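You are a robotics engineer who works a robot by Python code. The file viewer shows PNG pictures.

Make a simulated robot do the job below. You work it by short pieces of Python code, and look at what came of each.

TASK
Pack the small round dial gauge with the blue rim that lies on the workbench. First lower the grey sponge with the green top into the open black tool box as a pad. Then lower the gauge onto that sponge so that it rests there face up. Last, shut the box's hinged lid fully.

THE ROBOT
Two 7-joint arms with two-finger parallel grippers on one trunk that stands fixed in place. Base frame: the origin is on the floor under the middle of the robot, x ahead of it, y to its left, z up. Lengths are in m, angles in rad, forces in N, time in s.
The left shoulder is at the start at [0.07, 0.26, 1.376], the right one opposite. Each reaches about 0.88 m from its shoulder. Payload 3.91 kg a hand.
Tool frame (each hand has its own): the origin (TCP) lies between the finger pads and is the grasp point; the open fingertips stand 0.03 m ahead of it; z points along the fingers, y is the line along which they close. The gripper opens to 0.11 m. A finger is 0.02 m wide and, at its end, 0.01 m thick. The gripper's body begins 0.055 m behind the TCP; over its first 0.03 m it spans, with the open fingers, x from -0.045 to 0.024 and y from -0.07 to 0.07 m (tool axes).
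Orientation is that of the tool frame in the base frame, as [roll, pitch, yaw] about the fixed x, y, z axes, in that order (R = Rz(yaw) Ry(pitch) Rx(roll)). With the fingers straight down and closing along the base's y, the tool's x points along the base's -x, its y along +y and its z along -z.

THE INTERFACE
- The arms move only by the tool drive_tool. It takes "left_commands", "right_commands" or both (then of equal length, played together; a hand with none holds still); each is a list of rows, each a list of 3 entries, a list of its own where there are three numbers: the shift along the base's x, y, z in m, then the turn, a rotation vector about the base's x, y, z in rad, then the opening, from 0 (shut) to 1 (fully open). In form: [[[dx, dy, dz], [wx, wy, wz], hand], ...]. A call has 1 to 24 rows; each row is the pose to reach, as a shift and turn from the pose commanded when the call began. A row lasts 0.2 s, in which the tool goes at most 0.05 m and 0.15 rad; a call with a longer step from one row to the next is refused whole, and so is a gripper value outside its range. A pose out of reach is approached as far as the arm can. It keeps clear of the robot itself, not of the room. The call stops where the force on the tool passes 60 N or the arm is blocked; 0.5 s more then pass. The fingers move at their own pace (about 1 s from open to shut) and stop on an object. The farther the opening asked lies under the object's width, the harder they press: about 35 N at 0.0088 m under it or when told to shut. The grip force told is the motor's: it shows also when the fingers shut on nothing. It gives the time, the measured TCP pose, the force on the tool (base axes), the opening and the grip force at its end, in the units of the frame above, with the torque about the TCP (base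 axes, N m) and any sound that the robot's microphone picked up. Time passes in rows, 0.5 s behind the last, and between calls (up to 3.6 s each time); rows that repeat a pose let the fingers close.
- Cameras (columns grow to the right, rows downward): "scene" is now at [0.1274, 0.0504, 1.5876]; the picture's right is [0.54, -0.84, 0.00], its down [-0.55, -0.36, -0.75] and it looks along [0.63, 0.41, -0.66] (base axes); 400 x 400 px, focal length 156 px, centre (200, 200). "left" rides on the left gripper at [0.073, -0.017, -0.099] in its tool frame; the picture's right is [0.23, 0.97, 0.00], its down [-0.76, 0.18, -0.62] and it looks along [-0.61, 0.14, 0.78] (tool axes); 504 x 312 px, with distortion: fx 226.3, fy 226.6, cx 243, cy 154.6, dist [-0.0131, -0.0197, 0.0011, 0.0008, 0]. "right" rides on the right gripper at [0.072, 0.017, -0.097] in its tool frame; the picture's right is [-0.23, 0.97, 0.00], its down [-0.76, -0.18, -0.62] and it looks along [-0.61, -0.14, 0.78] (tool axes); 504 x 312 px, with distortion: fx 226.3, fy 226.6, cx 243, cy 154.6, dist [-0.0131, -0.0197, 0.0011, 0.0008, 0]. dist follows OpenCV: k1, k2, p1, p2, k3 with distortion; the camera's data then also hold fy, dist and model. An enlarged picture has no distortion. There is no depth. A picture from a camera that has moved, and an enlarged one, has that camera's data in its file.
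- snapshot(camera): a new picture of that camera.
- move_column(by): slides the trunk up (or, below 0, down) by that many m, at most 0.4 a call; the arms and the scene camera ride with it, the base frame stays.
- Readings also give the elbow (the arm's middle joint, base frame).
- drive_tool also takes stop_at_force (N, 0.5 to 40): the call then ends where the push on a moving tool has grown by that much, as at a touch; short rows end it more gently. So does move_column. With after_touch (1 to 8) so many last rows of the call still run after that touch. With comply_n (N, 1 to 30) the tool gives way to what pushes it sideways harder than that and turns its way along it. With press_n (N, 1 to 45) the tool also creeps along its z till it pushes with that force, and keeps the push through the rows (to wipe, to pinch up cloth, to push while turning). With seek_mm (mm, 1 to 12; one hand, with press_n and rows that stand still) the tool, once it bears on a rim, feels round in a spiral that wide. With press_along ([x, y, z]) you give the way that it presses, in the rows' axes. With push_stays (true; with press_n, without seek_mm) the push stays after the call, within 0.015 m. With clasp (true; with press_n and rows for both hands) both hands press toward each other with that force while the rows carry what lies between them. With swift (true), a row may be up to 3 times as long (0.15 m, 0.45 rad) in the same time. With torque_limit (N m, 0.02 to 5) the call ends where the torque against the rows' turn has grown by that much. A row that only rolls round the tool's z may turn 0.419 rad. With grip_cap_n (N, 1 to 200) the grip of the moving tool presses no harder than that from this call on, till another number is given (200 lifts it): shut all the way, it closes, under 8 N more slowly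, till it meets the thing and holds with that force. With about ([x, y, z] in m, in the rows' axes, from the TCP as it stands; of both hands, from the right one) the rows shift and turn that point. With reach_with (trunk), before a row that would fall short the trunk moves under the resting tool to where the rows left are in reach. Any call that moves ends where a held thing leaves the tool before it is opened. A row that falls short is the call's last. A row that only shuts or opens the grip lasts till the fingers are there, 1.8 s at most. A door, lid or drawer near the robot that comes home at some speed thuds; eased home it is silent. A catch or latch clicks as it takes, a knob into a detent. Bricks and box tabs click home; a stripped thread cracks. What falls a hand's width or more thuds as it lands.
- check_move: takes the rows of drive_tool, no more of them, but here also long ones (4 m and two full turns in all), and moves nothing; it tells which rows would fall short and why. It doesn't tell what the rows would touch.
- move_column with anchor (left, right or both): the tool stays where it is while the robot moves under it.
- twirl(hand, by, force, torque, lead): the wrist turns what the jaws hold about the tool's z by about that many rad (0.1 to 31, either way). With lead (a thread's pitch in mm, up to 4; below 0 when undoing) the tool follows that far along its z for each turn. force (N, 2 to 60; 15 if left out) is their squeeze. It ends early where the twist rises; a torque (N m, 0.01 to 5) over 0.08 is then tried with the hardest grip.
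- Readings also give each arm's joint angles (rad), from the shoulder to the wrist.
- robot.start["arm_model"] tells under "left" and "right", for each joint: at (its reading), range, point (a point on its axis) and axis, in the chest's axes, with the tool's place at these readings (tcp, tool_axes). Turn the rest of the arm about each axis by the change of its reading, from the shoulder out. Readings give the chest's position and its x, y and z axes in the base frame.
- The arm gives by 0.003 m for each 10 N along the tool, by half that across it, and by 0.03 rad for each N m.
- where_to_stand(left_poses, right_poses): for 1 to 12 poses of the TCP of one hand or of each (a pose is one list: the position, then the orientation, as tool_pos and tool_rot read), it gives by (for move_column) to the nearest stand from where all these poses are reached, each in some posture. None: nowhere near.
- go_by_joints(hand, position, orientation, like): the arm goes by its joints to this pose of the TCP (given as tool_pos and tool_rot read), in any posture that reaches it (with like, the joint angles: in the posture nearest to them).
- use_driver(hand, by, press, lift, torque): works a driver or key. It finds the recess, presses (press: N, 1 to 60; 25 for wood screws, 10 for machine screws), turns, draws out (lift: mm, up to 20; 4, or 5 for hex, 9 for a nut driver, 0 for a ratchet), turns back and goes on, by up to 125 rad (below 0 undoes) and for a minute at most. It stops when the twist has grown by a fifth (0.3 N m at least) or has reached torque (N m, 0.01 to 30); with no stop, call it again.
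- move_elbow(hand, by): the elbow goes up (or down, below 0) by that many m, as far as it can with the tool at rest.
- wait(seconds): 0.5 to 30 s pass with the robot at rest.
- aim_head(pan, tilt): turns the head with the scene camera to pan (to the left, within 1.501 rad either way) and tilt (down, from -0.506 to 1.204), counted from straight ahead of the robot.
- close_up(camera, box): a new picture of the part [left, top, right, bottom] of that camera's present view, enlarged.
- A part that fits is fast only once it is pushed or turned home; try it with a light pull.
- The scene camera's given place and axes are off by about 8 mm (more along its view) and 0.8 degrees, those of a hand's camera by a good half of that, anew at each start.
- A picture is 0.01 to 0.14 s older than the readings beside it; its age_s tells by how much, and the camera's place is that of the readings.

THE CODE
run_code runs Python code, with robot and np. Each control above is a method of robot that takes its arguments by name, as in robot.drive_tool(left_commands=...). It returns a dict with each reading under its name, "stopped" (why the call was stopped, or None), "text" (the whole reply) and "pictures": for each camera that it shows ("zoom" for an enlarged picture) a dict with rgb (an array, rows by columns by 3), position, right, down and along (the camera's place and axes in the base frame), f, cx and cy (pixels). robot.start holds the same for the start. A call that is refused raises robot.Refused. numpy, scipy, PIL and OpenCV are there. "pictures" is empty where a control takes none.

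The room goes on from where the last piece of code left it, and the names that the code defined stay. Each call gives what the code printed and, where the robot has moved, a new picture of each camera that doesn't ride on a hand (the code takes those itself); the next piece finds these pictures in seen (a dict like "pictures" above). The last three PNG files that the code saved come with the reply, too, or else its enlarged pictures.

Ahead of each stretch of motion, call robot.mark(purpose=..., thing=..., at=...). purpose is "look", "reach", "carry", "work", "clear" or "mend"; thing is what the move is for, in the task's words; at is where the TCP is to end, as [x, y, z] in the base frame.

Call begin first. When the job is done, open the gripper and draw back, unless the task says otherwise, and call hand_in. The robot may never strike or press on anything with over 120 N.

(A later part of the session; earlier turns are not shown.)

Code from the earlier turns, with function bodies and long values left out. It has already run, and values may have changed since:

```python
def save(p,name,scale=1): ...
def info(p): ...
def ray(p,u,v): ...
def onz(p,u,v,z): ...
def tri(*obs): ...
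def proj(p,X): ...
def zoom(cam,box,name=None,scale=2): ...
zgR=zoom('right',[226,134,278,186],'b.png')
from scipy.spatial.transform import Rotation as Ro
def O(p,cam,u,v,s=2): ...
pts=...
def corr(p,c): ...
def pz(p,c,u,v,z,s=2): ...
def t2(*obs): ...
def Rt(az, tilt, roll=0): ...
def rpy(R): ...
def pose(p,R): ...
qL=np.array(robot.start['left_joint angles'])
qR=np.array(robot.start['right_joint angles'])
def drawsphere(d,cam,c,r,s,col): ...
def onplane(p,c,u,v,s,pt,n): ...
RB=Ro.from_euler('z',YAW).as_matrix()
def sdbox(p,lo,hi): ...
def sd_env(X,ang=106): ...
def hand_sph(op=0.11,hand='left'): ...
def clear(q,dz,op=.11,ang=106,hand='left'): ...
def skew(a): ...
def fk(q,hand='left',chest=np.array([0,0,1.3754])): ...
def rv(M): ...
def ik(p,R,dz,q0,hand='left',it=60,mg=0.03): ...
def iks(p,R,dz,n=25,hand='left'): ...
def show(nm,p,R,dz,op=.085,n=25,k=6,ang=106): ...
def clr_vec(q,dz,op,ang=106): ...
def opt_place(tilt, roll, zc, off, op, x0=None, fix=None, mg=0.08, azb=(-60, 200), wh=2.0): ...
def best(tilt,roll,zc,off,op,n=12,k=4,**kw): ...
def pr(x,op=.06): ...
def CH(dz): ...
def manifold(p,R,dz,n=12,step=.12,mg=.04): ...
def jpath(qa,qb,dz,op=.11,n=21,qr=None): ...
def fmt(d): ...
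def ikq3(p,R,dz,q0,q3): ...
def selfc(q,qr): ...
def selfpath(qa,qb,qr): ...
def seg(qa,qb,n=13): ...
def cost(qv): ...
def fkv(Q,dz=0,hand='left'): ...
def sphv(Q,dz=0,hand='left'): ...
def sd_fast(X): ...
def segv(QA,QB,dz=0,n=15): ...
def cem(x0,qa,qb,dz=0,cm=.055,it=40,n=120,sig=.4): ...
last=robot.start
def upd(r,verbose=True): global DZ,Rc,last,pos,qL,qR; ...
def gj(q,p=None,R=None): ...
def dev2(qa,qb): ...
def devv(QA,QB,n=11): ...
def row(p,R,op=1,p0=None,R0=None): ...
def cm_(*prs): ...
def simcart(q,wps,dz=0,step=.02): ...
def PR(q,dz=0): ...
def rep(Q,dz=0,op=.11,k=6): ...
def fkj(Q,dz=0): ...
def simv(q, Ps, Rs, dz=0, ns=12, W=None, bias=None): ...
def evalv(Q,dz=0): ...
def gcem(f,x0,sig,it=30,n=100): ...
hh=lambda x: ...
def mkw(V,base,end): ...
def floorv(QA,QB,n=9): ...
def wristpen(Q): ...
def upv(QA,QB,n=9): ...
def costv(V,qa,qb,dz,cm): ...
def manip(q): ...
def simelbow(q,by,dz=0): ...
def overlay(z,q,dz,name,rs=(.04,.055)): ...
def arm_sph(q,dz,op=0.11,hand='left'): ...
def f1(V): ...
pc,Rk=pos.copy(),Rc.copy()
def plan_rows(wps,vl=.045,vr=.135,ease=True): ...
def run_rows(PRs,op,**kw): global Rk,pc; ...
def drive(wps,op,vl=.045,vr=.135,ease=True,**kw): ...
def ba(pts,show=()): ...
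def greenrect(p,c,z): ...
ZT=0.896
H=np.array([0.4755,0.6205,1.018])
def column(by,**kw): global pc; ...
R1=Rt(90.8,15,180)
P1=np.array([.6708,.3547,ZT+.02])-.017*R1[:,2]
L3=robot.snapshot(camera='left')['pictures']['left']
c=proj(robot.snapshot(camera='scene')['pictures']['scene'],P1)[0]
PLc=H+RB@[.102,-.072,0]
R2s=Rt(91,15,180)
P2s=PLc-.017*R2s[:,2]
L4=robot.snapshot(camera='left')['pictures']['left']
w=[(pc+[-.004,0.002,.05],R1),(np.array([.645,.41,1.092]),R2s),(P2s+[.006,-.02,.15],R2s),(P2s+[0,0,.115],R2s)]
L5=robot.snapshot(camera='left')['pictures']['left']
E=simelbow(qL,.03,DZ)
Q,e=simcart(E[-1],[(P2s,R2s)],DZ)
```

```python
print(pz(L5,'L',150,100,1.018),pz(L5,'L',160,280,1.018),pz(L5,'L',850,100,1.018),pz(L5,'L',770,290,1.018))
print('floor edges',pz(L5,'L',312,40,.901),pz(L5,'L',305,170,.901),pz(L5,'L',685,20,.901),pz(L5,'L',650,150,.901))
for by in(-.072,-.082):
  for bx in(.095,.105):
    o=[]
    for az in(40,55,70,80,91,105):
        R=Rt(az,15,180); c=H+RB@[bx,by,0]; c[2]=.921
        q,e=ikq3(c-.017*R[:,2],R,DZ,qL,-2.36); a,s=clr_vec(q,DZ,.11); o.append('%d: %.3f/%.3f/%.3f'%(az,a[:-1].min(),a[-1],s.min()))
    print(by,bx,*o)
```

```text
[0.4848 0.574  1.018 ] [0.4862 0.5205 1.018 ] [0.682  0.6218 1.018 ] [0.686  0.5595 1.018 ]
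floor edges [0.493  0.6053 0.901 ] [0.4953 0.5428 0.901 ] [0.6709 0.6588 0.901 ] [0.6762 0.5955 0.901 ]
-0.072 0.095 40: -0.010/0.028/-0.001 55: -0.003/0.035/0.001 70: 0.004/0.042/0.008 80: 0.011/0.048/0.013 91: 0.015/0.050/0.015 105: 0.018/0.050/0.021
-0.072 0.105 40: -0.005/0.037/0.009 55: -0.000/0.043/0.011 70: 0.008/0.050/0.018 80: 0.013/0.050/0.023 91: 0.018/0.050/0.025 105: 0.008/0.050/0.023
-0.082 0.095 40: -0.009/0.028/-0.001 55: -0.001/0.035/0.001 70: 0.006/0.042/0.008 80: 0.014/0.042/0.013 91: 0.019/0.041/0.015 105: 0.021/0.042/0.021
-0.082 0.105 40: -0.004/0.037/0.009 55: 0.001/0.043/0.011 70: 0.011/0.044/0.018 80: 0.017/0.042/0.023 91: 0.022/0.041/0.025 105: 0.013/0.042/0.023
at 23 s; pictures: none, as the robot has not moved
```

```python
PLc=H+RB@[.104,-.081,0]; PLc[2]=.901+.02
R2s=Rt(93,15,180); P2s=PLc-.017*R2s[:,2]
robot.mark(purpose='carry',thing='grey sponge with the green top',at=[float(x) for x in P2s])
r=robot.move_elbow(hand='left',by=.03); upd(r); print(r['text'][-300:])
Q,e=simcart(qL,[(P2s+[0,0,.025],R2s),(P2s,R2s)],DZ); rep(Q,DZ,.1,k=3)
if qL[2]<-2.3:
    r=drive([(P2s+[0,0,.022],R2s)],0.66,vl=.025)
    print(clear(qL,DZ,.11))
    Q,e=simcart(qL,[(P2s,R2s)],DZ); rep(Q,DZ,.1,k=2)
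L6=robot.snapshot(camera='left')['pictures']['left']; save(L6,'a.png',2)
zz=zoom('scene',[110,150,210,250],'b.png',2.5)
```

```text
t 24.0 stopped None pos [0.5846, 0.549, 1.0528] z [ 0.001   0.2562 -0.9666] y [0.9999 0.013  0.0044] 
  q [ 1.7    0.654 -2.51   1.1   -0.948  0.225  0.543] dz 0.0481 F [0.3, 0.7, -0.4] T [0.01, 0.07, 0.03] w 0.0738 6.0
int angles: [2.581, -0.098, -1.855, 1.676, -0.997, 0.953, -2.794]
right_elbow: [0.2766, -0.1909, 1.7354]
trunk travel left (down, up): [-0.935, 0.005]
chest position: [0.0004, 0.0001, 1.4235]
chest axes: [[1.0, 0.0, -0.0002], [0.0, 1.0, -0.0002], [0.0002, 0.0002, 1.0]]
head pan, tilt: [0.576, 0.721]
  clearance arm 0.027 hand 0.030 self [0.2167 0.2224]
     [ 1.5585  0.6054 -2.496   0.9858 -0.8785  0.2331  0.5754] [0.5838 0.5437 0.9993] [0.3914 0.4598 1.395 ] 0.063
     [ 1.3844  0.5261 -2.4949  0.7833 -0.7968  0.2899  0.5873] [0.5834 0.5401 0.9374] [0.3961 0.4337 1.337 ] 0.027
t 25.4 stopped None pos [0.5843, 0.5409, 0.9589] z [-0.0105  0.2598 -0.9656] y [0.9986 0.0532 0.0035] 
  q [ 1.381  0.593 -2.257  0.799 -0.962  0.148  0.433] dz 0.0494 F [-0.2, -0.3, -0.6] T [0.02, -0.01, 0.02] w 0.0738 6.0
   {"left joints allow a turn about the tool's z of": [3.491, -6.283]}
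{'arm': ('lid', 0.03), 'hand': ('wall', 0.025)}
  clearance arm 0.020 hand 0.030 self [0.2205 0.2187]
     [ 1.3225  0.5508 -2.2672  0.7031 -0.9293  0.19    0.4204] [0.5834 0.5401 0.9374] [0.3897 0.4376 1.3234] 0.020
at 25 s; pictures: scene, a.png, b.png
```

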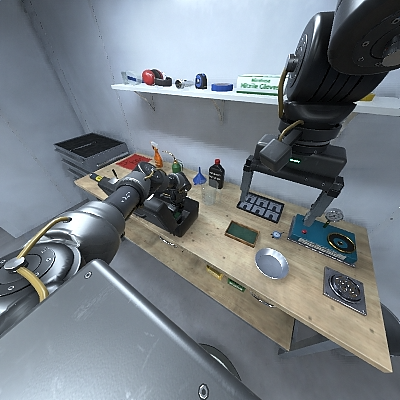

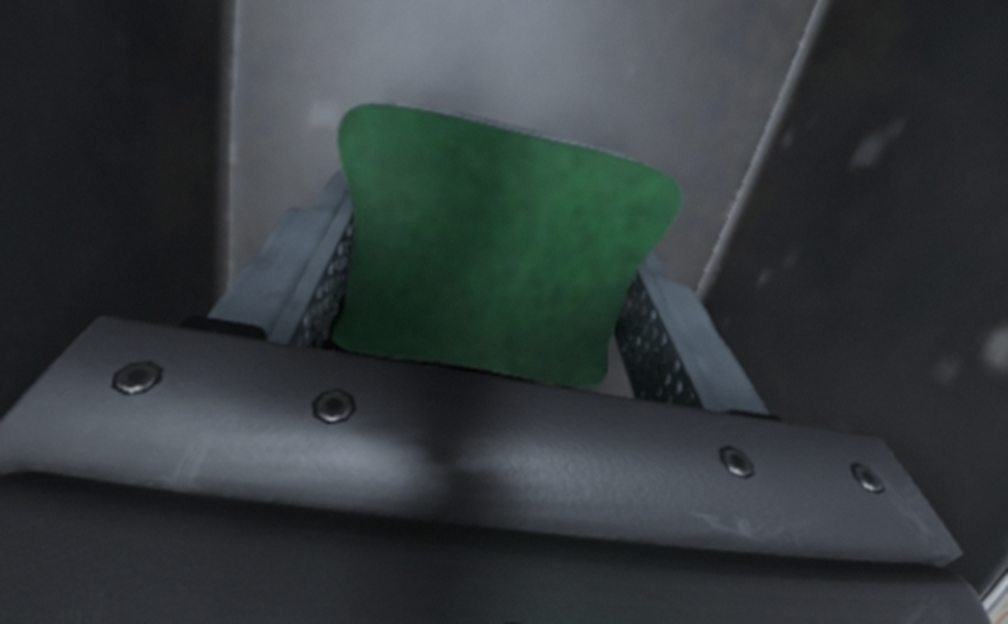

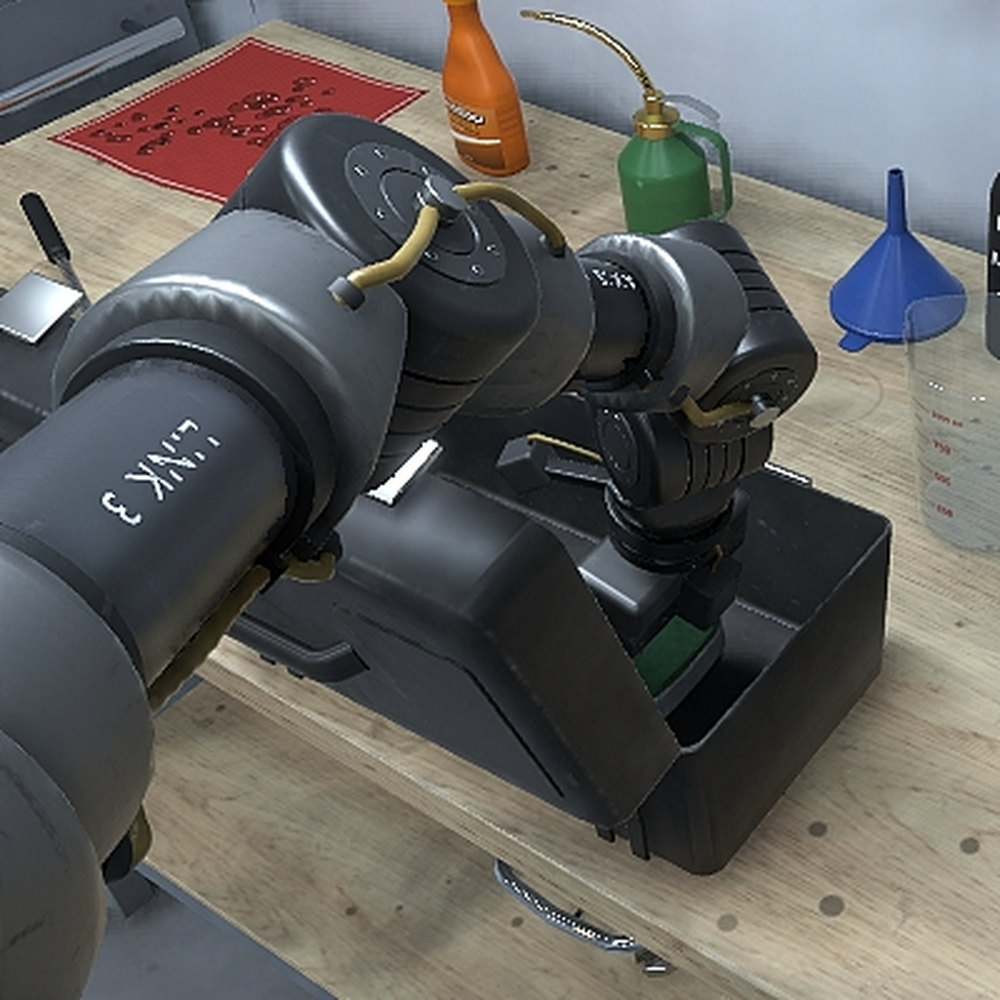

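```python
r=drive([(P2s+[0,0,.0005],R2s)],0.66,vl=.005,ease=False,stop_at_force=2.5)
print(clear(qL,DZ,.11))
L7=robot.snapshot(camera='left')['pictures']['left']; save(L7,'a.png',2)
zz=zoom('scene',[110,150,210,250],'b.png',2.5)
```

```text
t 26.9 stopped None pos [0.5862, 0.5411, 0.9358] z [-0.0105  0.2598 -0.9656] y [0.9986 0.0532 0.0035] 
  q [ 1.306  0.555 -2.203  0.679 -0.958  0.155  0.375] dz 0.0491 F [-0.3, -0.1, -0.7] T [-0.02, -0.01, -0.01] w 0.0738 6.2
   {"left joints allow a turn about the tool's z of": [3.491, -6.283]}
{'arm': ('lid', 0.018), 'hand': ('bench', 0.01)}
at 27 s; pictures: scene, a.png, b.png
```

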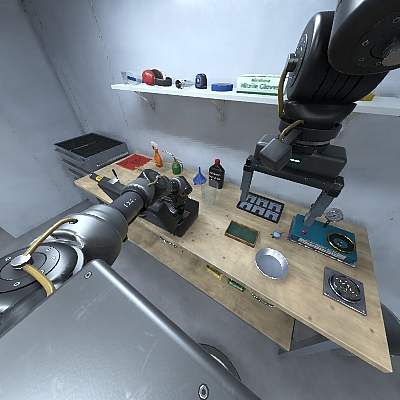

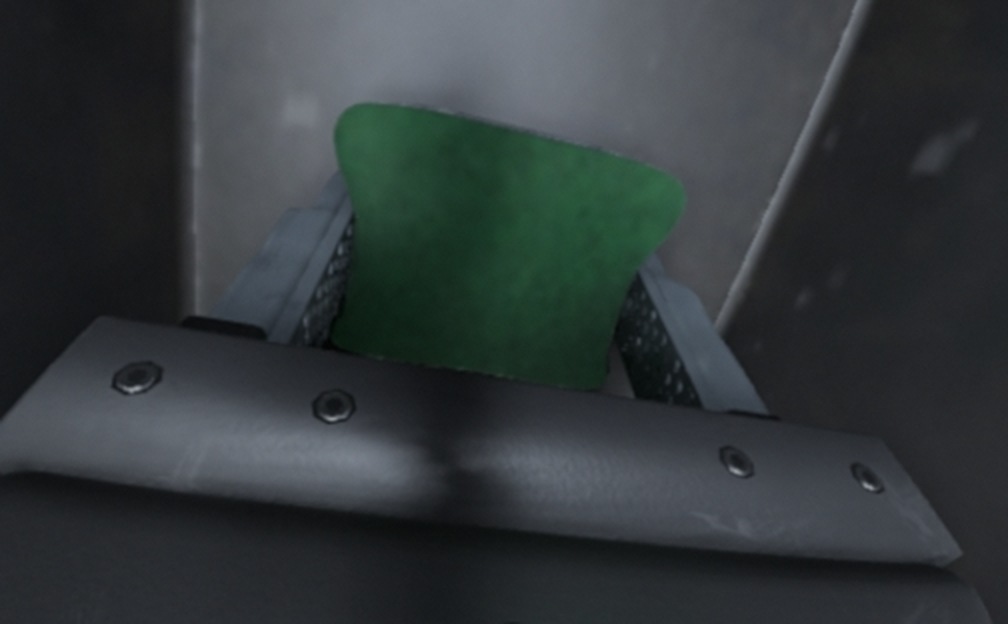

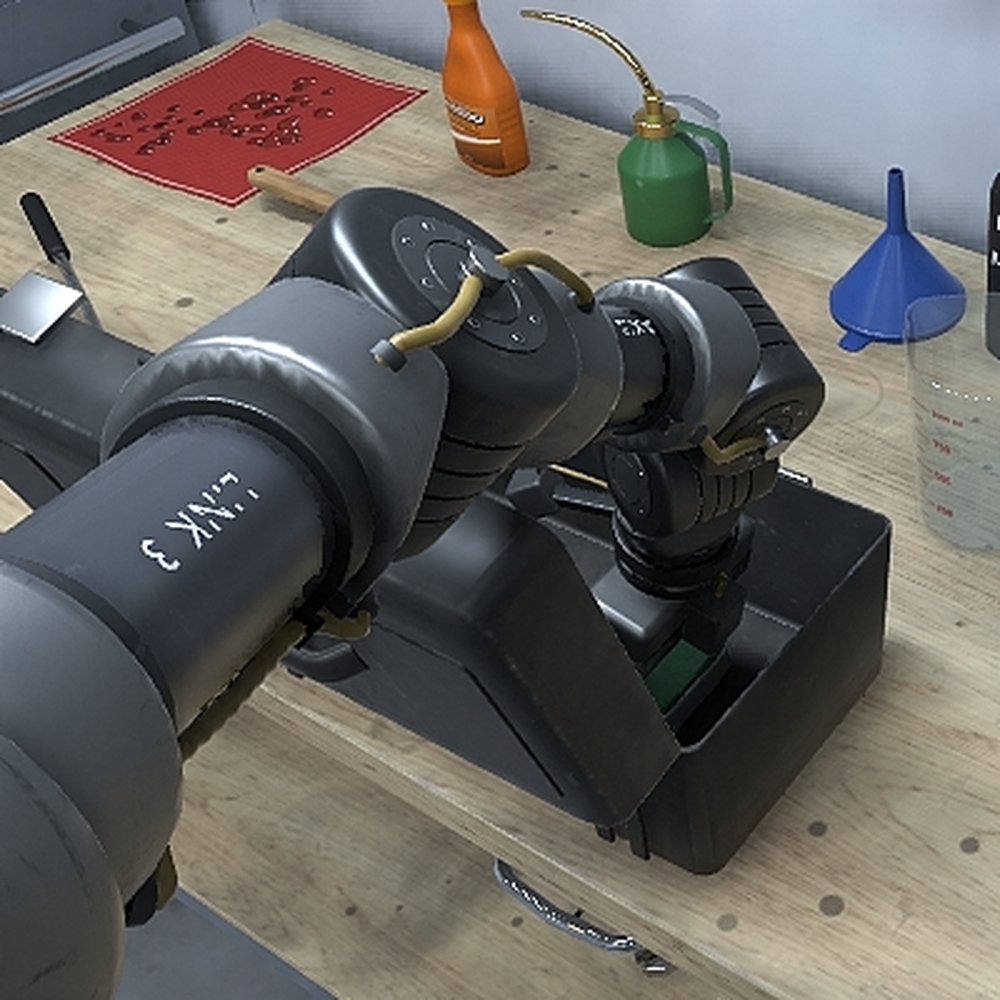

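```python
top=pc+[0,0,.135]
robot.mark(purpose='clear',thing='grey sponge with the green top',at=[float(x) for x in top])
up=plan_rows([(top,Rk)],vl=.03)
rows=[(pc,Rk)]*2+up
r=run_rows(rows,[.85,1.0]+[1.0]*len(up))
L8=robot.snapshot(camera='left')['pictures']['left']; save(L8,'a.png',2)
R8=zoom('right',[370,20,504,150],'b.png')
for z in(.928,.931,.934): print(greenrect(L8,'L',z))
```

```text
t 29.7 stopped None pos [0.5862, 0.5406, 1.0716] z [-0.0085  0.2599 -0.9656] y [0.9986 0.0527 0.0054] 
  q [ 1.607  0.721 -2.128  1.038 -1.216  0.042  0.41 ] dz 0.0491 F [0.7, -0.7, -0.4] T [-0.01, 0.01, -0.02] w 0.1096 0.1
   {"left joints allow a turn about the tool's z of": [3.491, -2.793]}
((585.6290893554688, 546.687255859375), (94.99694061279297, 64.75537872314453), 3.32662034034729)
((585.3976440429688, 547.0853881835938), (93.86152648925781, 63.98143005371094), 3.3266398906707764)
((585.1663818359375, 547.483642578125), (92.72611999511719, 63.20745086669922), 3.326611042022705)
at 30 s; pictures: scene, a.png, b.png
```

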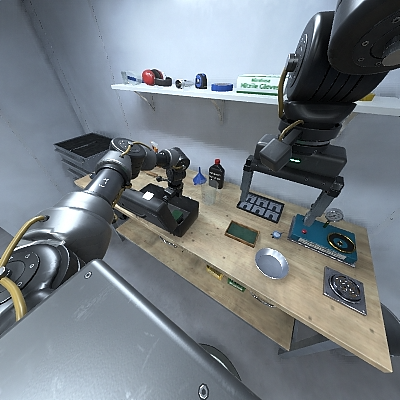

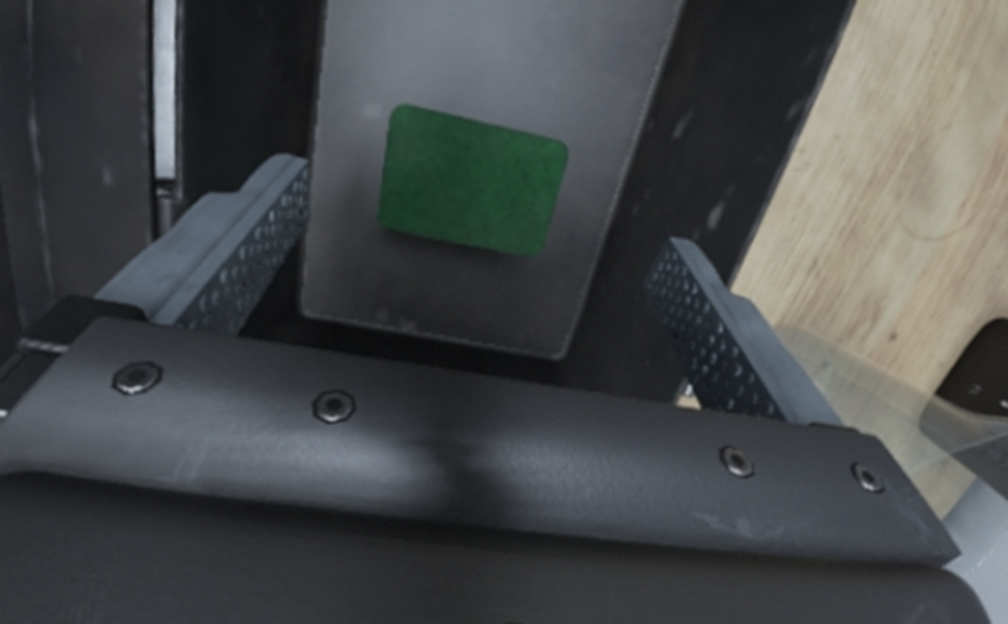

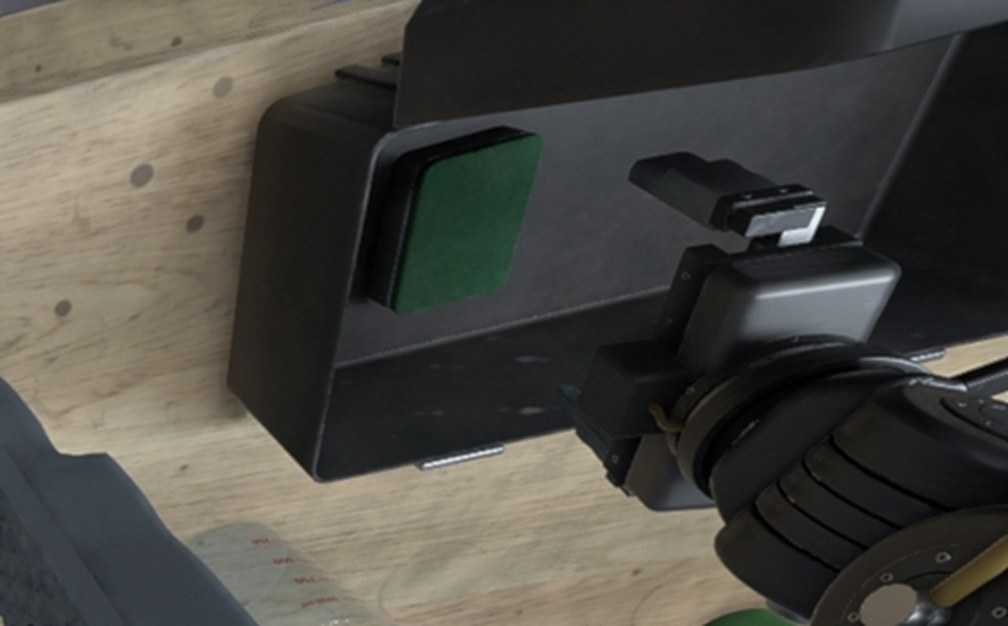

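```python
zH=zoom('left',[50,60,130,130],'a.png')
zH2=zoom('right',[405,25,445,60],'b.png')
Gxy=np.array([.789,-.0138]); Gc=np.r_[Gxy,ZT+.016]
SPt=np.array([.5855,.549,.930])
for tilt in(28,30,32,34):
    o=[]
    for az in(85,93,100):
        R=Rt(az,tilt,180); q,e=ikq3(SPt+[0,0,.016]-.022*R[:,2],R,.049,qL,-2.12); a,s=clr_vec(q,.049,.065); o.append('%d: %.3f/%.3f/%.3f q4 %.2f q5 %.2f|'%(az,a[:-1].min(),a[-1],s.min(),q[3],q[4]))
    print(tilt,*o)
    for az in(-25,):
      R=Rt(az,tilt,180)
      for dz in(-.13,-.18,-.23):
        q,e=ikq3(Gc-.022*R[:,2],R,dz,[1.85,-0.2,-2.1,0.5,-0.4,0.6,-0.6],-2.05); print('    ',az,dz,q,round(e,4),selfc(q,qR)[0].round(3))
pRn=np.array(last['right_tool_pos']); RRn=Ro.from_euler('xyz',last['right_tool_rot']).as_matrix()
for dy in(-.12,-.16):
    qr2,e=ik(pRn+[0,dy,0],Ro.from_euler('z',-.35).as_matrix()@RRn,DZ,qR,'right'); print(dy,qr2,e,selfc(q,qr2),robot.check_move(right_commands=[[[0,dy,0],[0,0,-.35],1]])['text'])
```

```text
28 85: 0.032/0.033/0.019 q4 0.90 q5 -1.08| 93: 0.030/0.033/0.024 q4 0.75 q5 -1.14| 100: 0.026/0.033/0.019 q4 0.56 q5 -1.18|
     -25 -0.13 [ 1.436  -0.3617 -2.5356  0.1446 -0.6018  0.6245 -0.842 ] 0.0099 0.0
     -25 -0.18 [ 1.5546 -0.3445 -2.5199  0.2468 -0.6381  0.6368 -0.8239] 0.0 -0.032
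     -25 -0.23 [ 1.6457 -0.3392 -2.4275  0.2677 -0.7523  0.645  -0.9093] 0.0 -0.048
30 85: 0.030/0.028/0.015 q4 0.90 q5 -1.10| 93: 0.028/0.028/0.021 q4 0.74 q5 -1.15| 100: 0.024/0.028/0.015 q4 0.53 q5 -1.20|
     -25 -0.13 [ 1.458  -0.3375 -2.5311  0.226  -0.5559  0.5528 -0.8073] 0.0 -0.004
     -25 -0.18 [ 1.5504 -0.321  -2.2722  0.2472 -0.7679  0.4656 -1.0367] 0.0 -0.033
     -25 -0.23 [ 1.6392 -0.3109 -2.1808  0.27   -0.8719  0.4569 -1.1018] 0.0 -0.043
32 85: 0.028/0.023/0.012 q4 0.90 q5 -1.11| 93: 0.025/0.023/0.017 q4 0.73 q5 -1.17| 100: 0.022/0.023/0.012 q4 0.49 q5 -1.21|
     -25 -0.13 [ 1.4525 -0.3129 -2.2485  0.2258 -0.687   0.3775 -1.0581] 0.0 -0.006
     -25 -0.18 [ 1.5703 -0.2337 -2.0523  0.4086 -0.8084  0.2431 -1.1271] 0.0 -0.017
     -25 -0.23 [ 1.6716 -0.2085 -2.0518  0.4936 -0.8548  0.2706 -1.0776] 0.0 -0.012
34 85: 0.026/0.019/0.009 q4 0.89 q5 -1.13| 93: 0.023/0.018/0.014 q4 0.71 q5 -1.18| 100: 0.022/0.019/0.009 q4 0.45 q5 -1.22|
     -25 -0.13 [ 1.4773 -0.2186 -2.0507  0.414  -0.7086  0.1655 -1.138 ] 0.0 0.002
     -25 -0.18 [ 1.5934 -0.1672 -2.0504  0.5735 -0.7529  0.1572 -1.0542] 0.0 0.003
     -25 -0.23 [ 1.6904 -0.1518 -2.0505  0.6342 -0.8006  0.1952 -1.011 ] 0.0 0.007
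-0.12 [ 2.5684  0.2064 -1.8499  1.9593 -1.0887  0.8752 -2.525 ] 0.0 (np.float64(0.1203537203331328), np.float64(0.11863964915176409)) every row is in reach
-0.16 [ 2.5918  0.2998 -1.8877  2.0276 -1.1014  0.8716 -2.5763] 0.0 (np.float64(0.15572634451875622), np.float64(0.11863964915176409)) every row is in reach
at 30 s; pictures: scene, a.png, b.png
```

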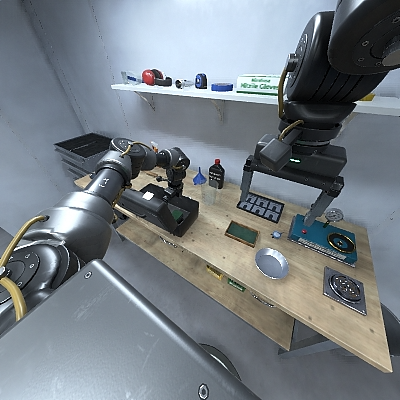

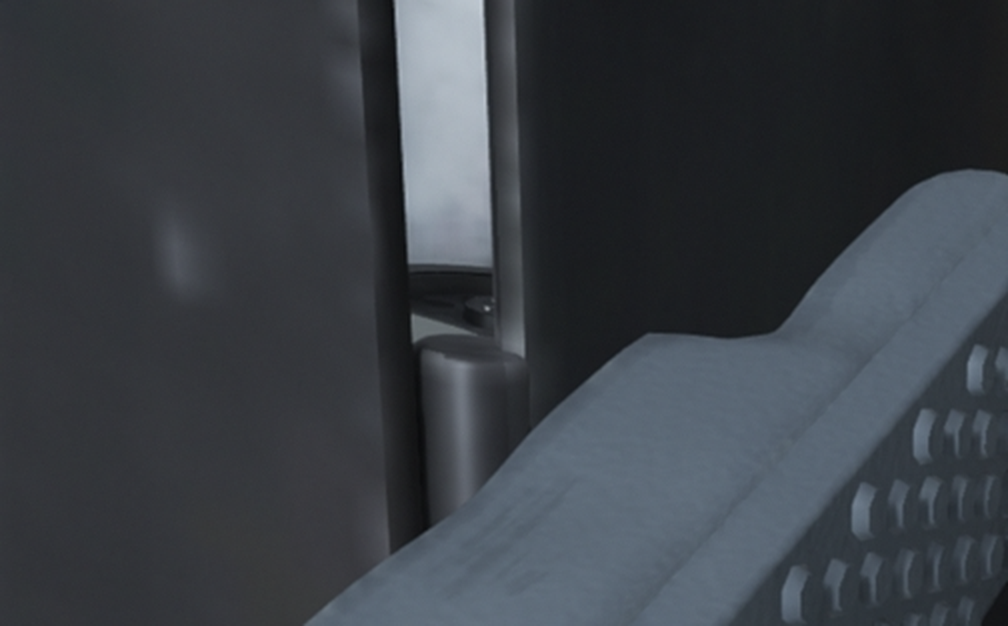

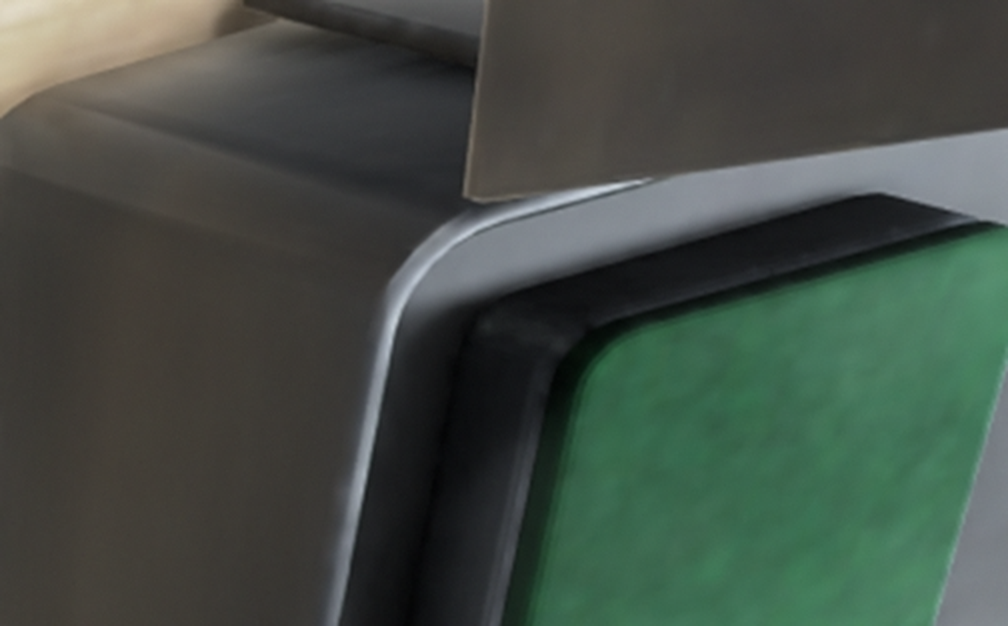

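```python
R3=Rt(-27,32,180); P3=Gc-.022*R3[:,2]; DZ3=-.19
pre3=P3-.035*R3[:,2]+[0,0,.025]
w=[(np.array([.635,.40,1.125]),Rt(60,15,180)),(pre3+[0,0,DZ-DZ3],R3)]
qRsave=qR; qR=ik(pRn+[0,-.12,0],Ro.from_euler('z',-.2).as_matrix()@RRn,DZ,qR,'right')[0]; print(qR)
Q,e=simcart(qL,w+[(P3+[0,0,DZ-DZ3],R3)],DZ); print(e); rep(Q,DZ,.11,k=8); qR=qRsave
rows=plan_rows(w); n=len(rows); print(n)
f=np.minimum(1,np.arange(1,n+1)/(n*.6)); f=f*f*(3-2*f)
LC=[row(p,R,1-(1-.64)*t,pc,Rk) for (p,R),t in zip(rows,np.linspace(0,1,n))]; RC=[[[0,float(-.12*t),0],[0,0,float(-.2*t)],1] for t in f]
print(robot.check_move(left_commands=LC+[row(P3+[0,0,DZ-DZ3],R3,.6,pc,Rk)],right_commands=RC+RC[-1:])['text'])
S=hand_sph(.07); X=S[:,:3]@R3.T+P3; print((X[:,2]-S[:,3]).min(), P3)
```

```text
[ 2.5823  0.2035 -1.8706  1.962  -1.0618  0.88   -2.6683]
0
  clearance arm 0.097 hand 0.041 self [0.1189 0.1181]
     [ 1.6765  0.6558 -2.1213  1.1873 -1.2253  0.0039  0.3165] [0.6106 0.4703 1.0986] [0.3859 0.4696 1.442 ] 0.121
     [ 1.7379  0.5427 -2.1109  1.276  -1.2098 -0.0033  0.1626] [0.6399 0.3846 1.1288] [0.4056 0.4325 1.4652] 0.158
     [ 1.7698  0.4424 -2.0988  1.335  -1.1481 -0.0498  0.037 ] [0.6643 0.3077 1.1479] [0.4195 0.3976 1.4793] 0.198
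     [ 1.7967  0.3064 -2.0926  1.314  -1.0481 -0.0584 -0.1804] [0.6937 0.2153 1.1709] [0.4329 0.3483 1.4923] 0.217
     [ 1.8095  0.1825 -2.0991  1.223  -0.9436 -0.0144 -0.407 ] [0.7181 0.1384 1.19  ] [0.4399 0.3021 1.4987] 0.236
     [ 1.807   0.008  -2.1345  1.0044 -0.8025  0.1303 -0.7124] [0.7474 0.0461 1.213 ] [0.4419 0.2365 1.4972] 0.261
     [ 1.6465 -0.2041 -2.2637  0.5659 -0.6632  0.3416 -0.9179] [ 0.7786 -0.0085  1.1698] [0.4361 0.1597 1.4326] 0.261
17
every row is in reach
0.9004282920299751 [ 0.7786 -0.0085  0.9307]
at 30 s; pictures: scene
```

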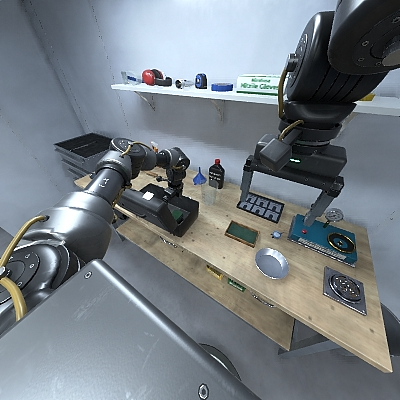

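```python
robot.mark(purpose='reach',thing='small round dial gauge with the blue rim',at=[float(x) for x in P3])
r=robot.drive_tool(left_commands=LC,right_commands=RC); upd(r); pc,Rk=rows[-1]
if not r['stopped'] and np.linalg.norm(pos-pc)<.006:
    print(clear(qL,DZ3,.07))
    r=column(DZ3-DZ)
L9=robot.snapshot(camera='left')['pictures']['left']; save(L9,'a.png',2)
c=proj(L9,Gc)[0]; Z9=zoom('left',[c[0]-60,c[1]-60,c[0]+60,c[1]+45],'b.png')
```

```text
t 34.0 stopped None pos [0.7634, 0.0021, 1.225] z [ 0.4708 -0.246  -0.8472] y [-0.4564 -0.8898  0.0047] 
  q [ 1.791 -0.096 -2.169  0.826 -0.73   0.264 -0.876] dz 0.0483 F [0.2, -0.2, -0.6] T [-0.01, 0.0, -0.01] w 0.0699 0.1
{'arm': ('lid', 0.143), 'hand': ('bench', 0.06)}
t 37.4 stopped None pos [0.7623, 0.0018, 0.9887] z [ 0.4716 -0.2464 -0.8467] y [-0.4551 -0.8904  0.0056] 
  q [ 1.801 -0.098 -2.201  0.838 -0.705  0.274 -0.848] dz -0.1884 F [0.2, 0.8, 0.7] T [0.03, 0.01, 0.04] w 0.0699 0.1
at 37 s; pictures: scene, a.png, b.png
```

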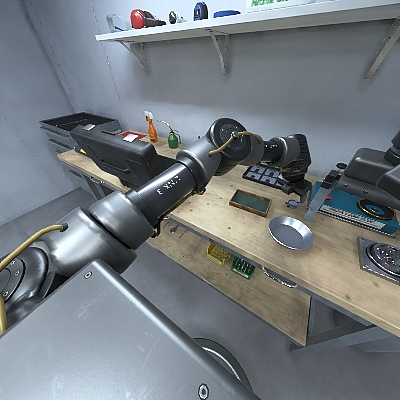

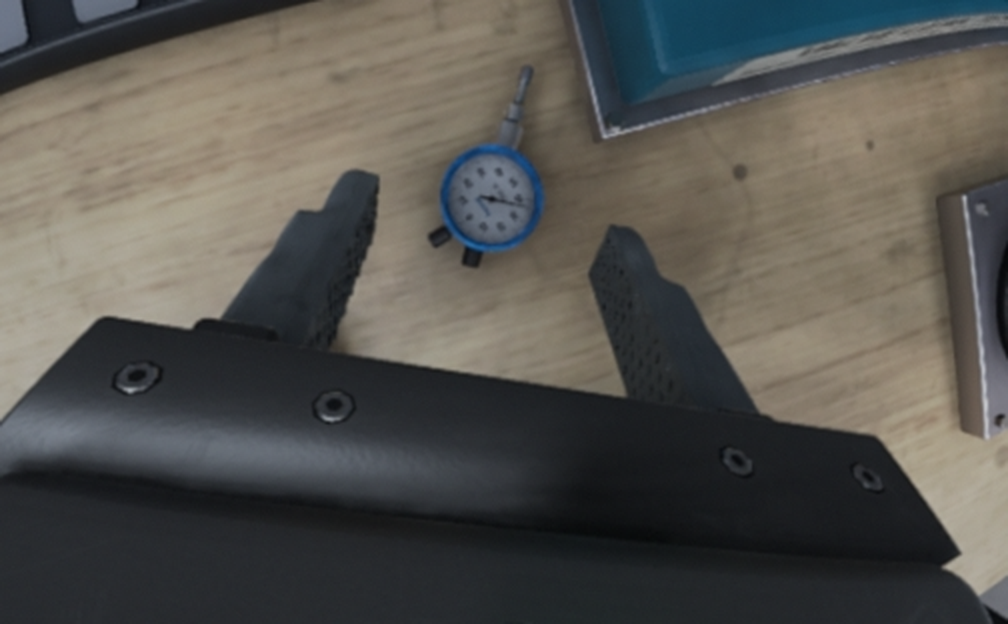

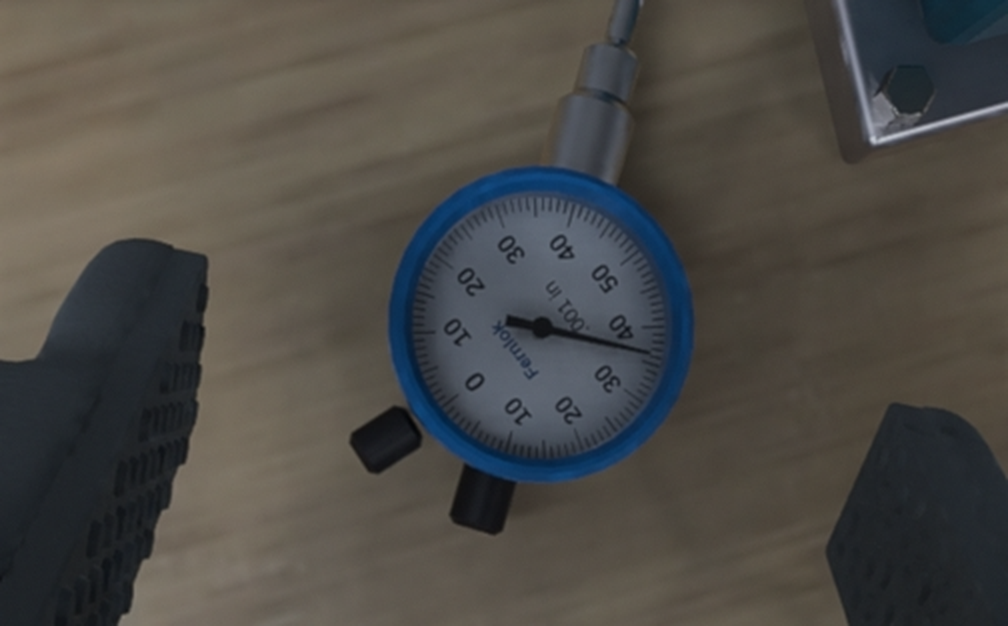

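```python
pts['g'].append(O(Z9,'L',541,327)); pts['bolt'].append(O(Z9,'L',908,90)); pts['stem'].append(O(L9,'L',527,72)); pts['knobT'].append(O(Z9,'L',476,526)); pts['knobS'].append(O(Z9,'L',362,455))
pts['T_h']=[O(zgR,'R',64,299),O(L9,'L',740,172)]
P=ba(pts,['g','stem','bolt','knobT','knobS','T_h','T_b','k1a','k2b','l1','l4','m3'])
for z in(.918,.921):
    rim=np.array([pz(Z9,'L',u,v,z) for u,v in[(389,325),(694,325),(541,166),(541,483)]]); print(rim.mean(0),np.linalg.norm(rim[0]-rim[1]),np.linalg.norm(rim[2]-rim[3]))
Sx=robot.snapshot(camera='scene')['pictures']['scene']; c=proj(Sx,Gc)[0]; zz=zoom('scene',[c[0]-18,c[1]-22,c[0]+18,c[1]+14],'a.png')
zS9=zoom('scene',[65,115,175,205],'b.png',2.5)
```

```text
cost 13.611496291467212 table 0.896096459129479
{'S': array([-0.0035,  0.0034, -0.0048, -0.0003, -0.0054,  0.0092]), 'L': array([-0.0013,  0.0029,  0.009 ,  0.0048,  0.0008,  0.0059]), 'R': array([ 0.0021, -0.0001, -0.0086,  0.0037, -0.0084,  0.0007])}
g [ 0.788  -0.0174  0.9165] [0.0002, 0.0003, 0.0001, 0.0003]
stem [ 0.8353 -0.0482  0.9065] [0.0003, 0.0002, 0.0001, 0.0002]
bolt [ 0.8062 -0.0788  0.9112] [0.0004, 0.0, 0.0002, 0.0003]
knobT [ 0.7639 -0.002   0.906 ] [0.0004, 0.0002, 0.0003, 0.0002]
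knobS [0.7783 0.011  0.9105] [0.0004, 0.0002, 0.0003, 0.0002]
T_h [ 0.77   -0.1413  0.8961] [0.0002, 0.0002]
T_b [0.5564 0.3979 0.8961] [0.0001, 0.0006, 0.0005, 0.001]
k1a [0.694 0.494 1.018] [0.0008, 0.0007, 0.0005]
k2b [0.6831 0.7629 1.019 ] [0.0004, 0.0007, 0.0003]
l1 [0.406  0.4862 1.2193] [0.0003, 0.0003]
l4 [0.4371 0.4877 1.2273] [0.0003, 0.0003]
m3 [0.4268 0.7522 1.228 ] [0.0001, 0.0001]
[ 0.7879 -0.0174  0.918 ] 0.04202011423116315 0.042280018921471714
[ 0.7877 -0.0169  0.921 ] 0.041292130000764066 0.04155201559491422
at 37 s; pictures: a.png, b.png
```

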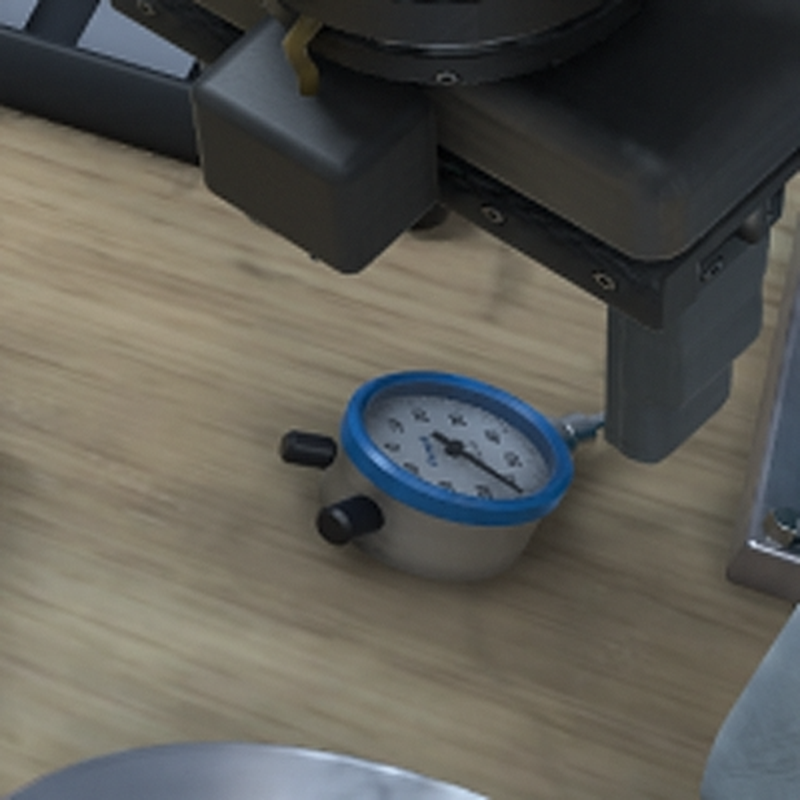

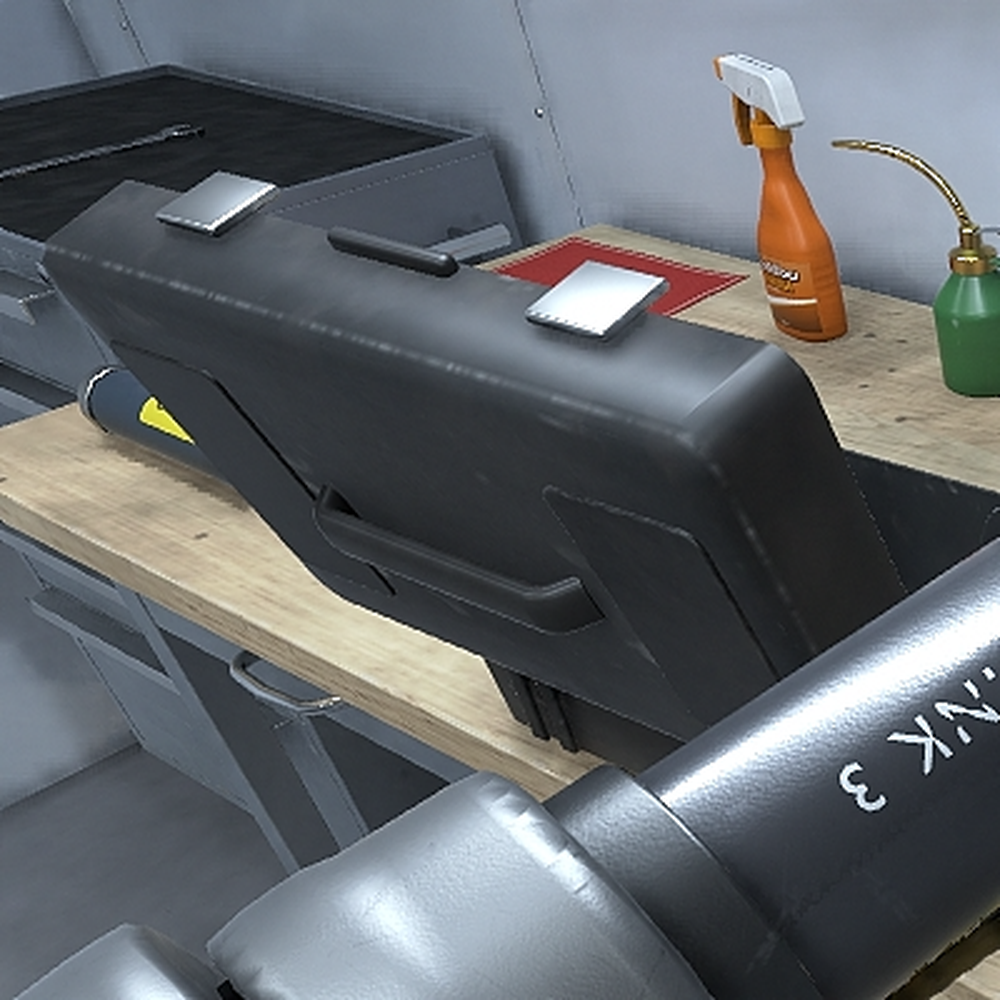

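```python
zh3=zoom('scene',[97,160,135,194],'c.png',2.5)
Gc=np.array([.788,-.0174,ZT+.017]); R3=Rt(-29,32,180); P3=Gc-.021*R3[:,2]
pc=pos.copy()
w=[(P3-.012*R3[:,2]+[0,0,.01],R3),(P3,R3)]; print(cm_(*w),simcart(qL,w,DZ)[0][-1])
robot.mark(purpose='reach',thing='small round dial gauge with the blue rim',at=[float(x) for x in P3])
r=drive(w,.62,vl=.016)
L10=robot.snapshot(camera='left')['pictures']['left']; save(L10,'a.png',2)
Sx=robot.snapshot(camera='scene')['pictures']['scene']; c=proj(Sx,Gc)[0]; zz=zoom('scene',[c[0]-18,c[1]-22,c[0]+18,c[1]+14],'b.png')
print(P3)
```

```text
every row is in reach [ 1.6466 -0.2089 -2.2971  0.5639 -0.6267  0.3731 -0.9167]
t 38.9 stopped None pos [0.7783, -0.0119, 0.9306] z [ 0.4643 -0.2597 -0.8467] y [-0.4901 -0.8717 -0.0013] 
  q [ 1.63  -0.215 -2.255  0.525 -0.66   0.37  -0.974] dz -0.1882 F [-0.1, 0.1, 2.5] T [0.07, -0.04, 0.01] w 0.0702 0.2
   {"left joints allow a turn about the tool's z of": [2.269, -4.363]}
[ 0.7783 -0.012   0.9308]
at 39 s; pictures: scene, c.png, a.png, b.png
```

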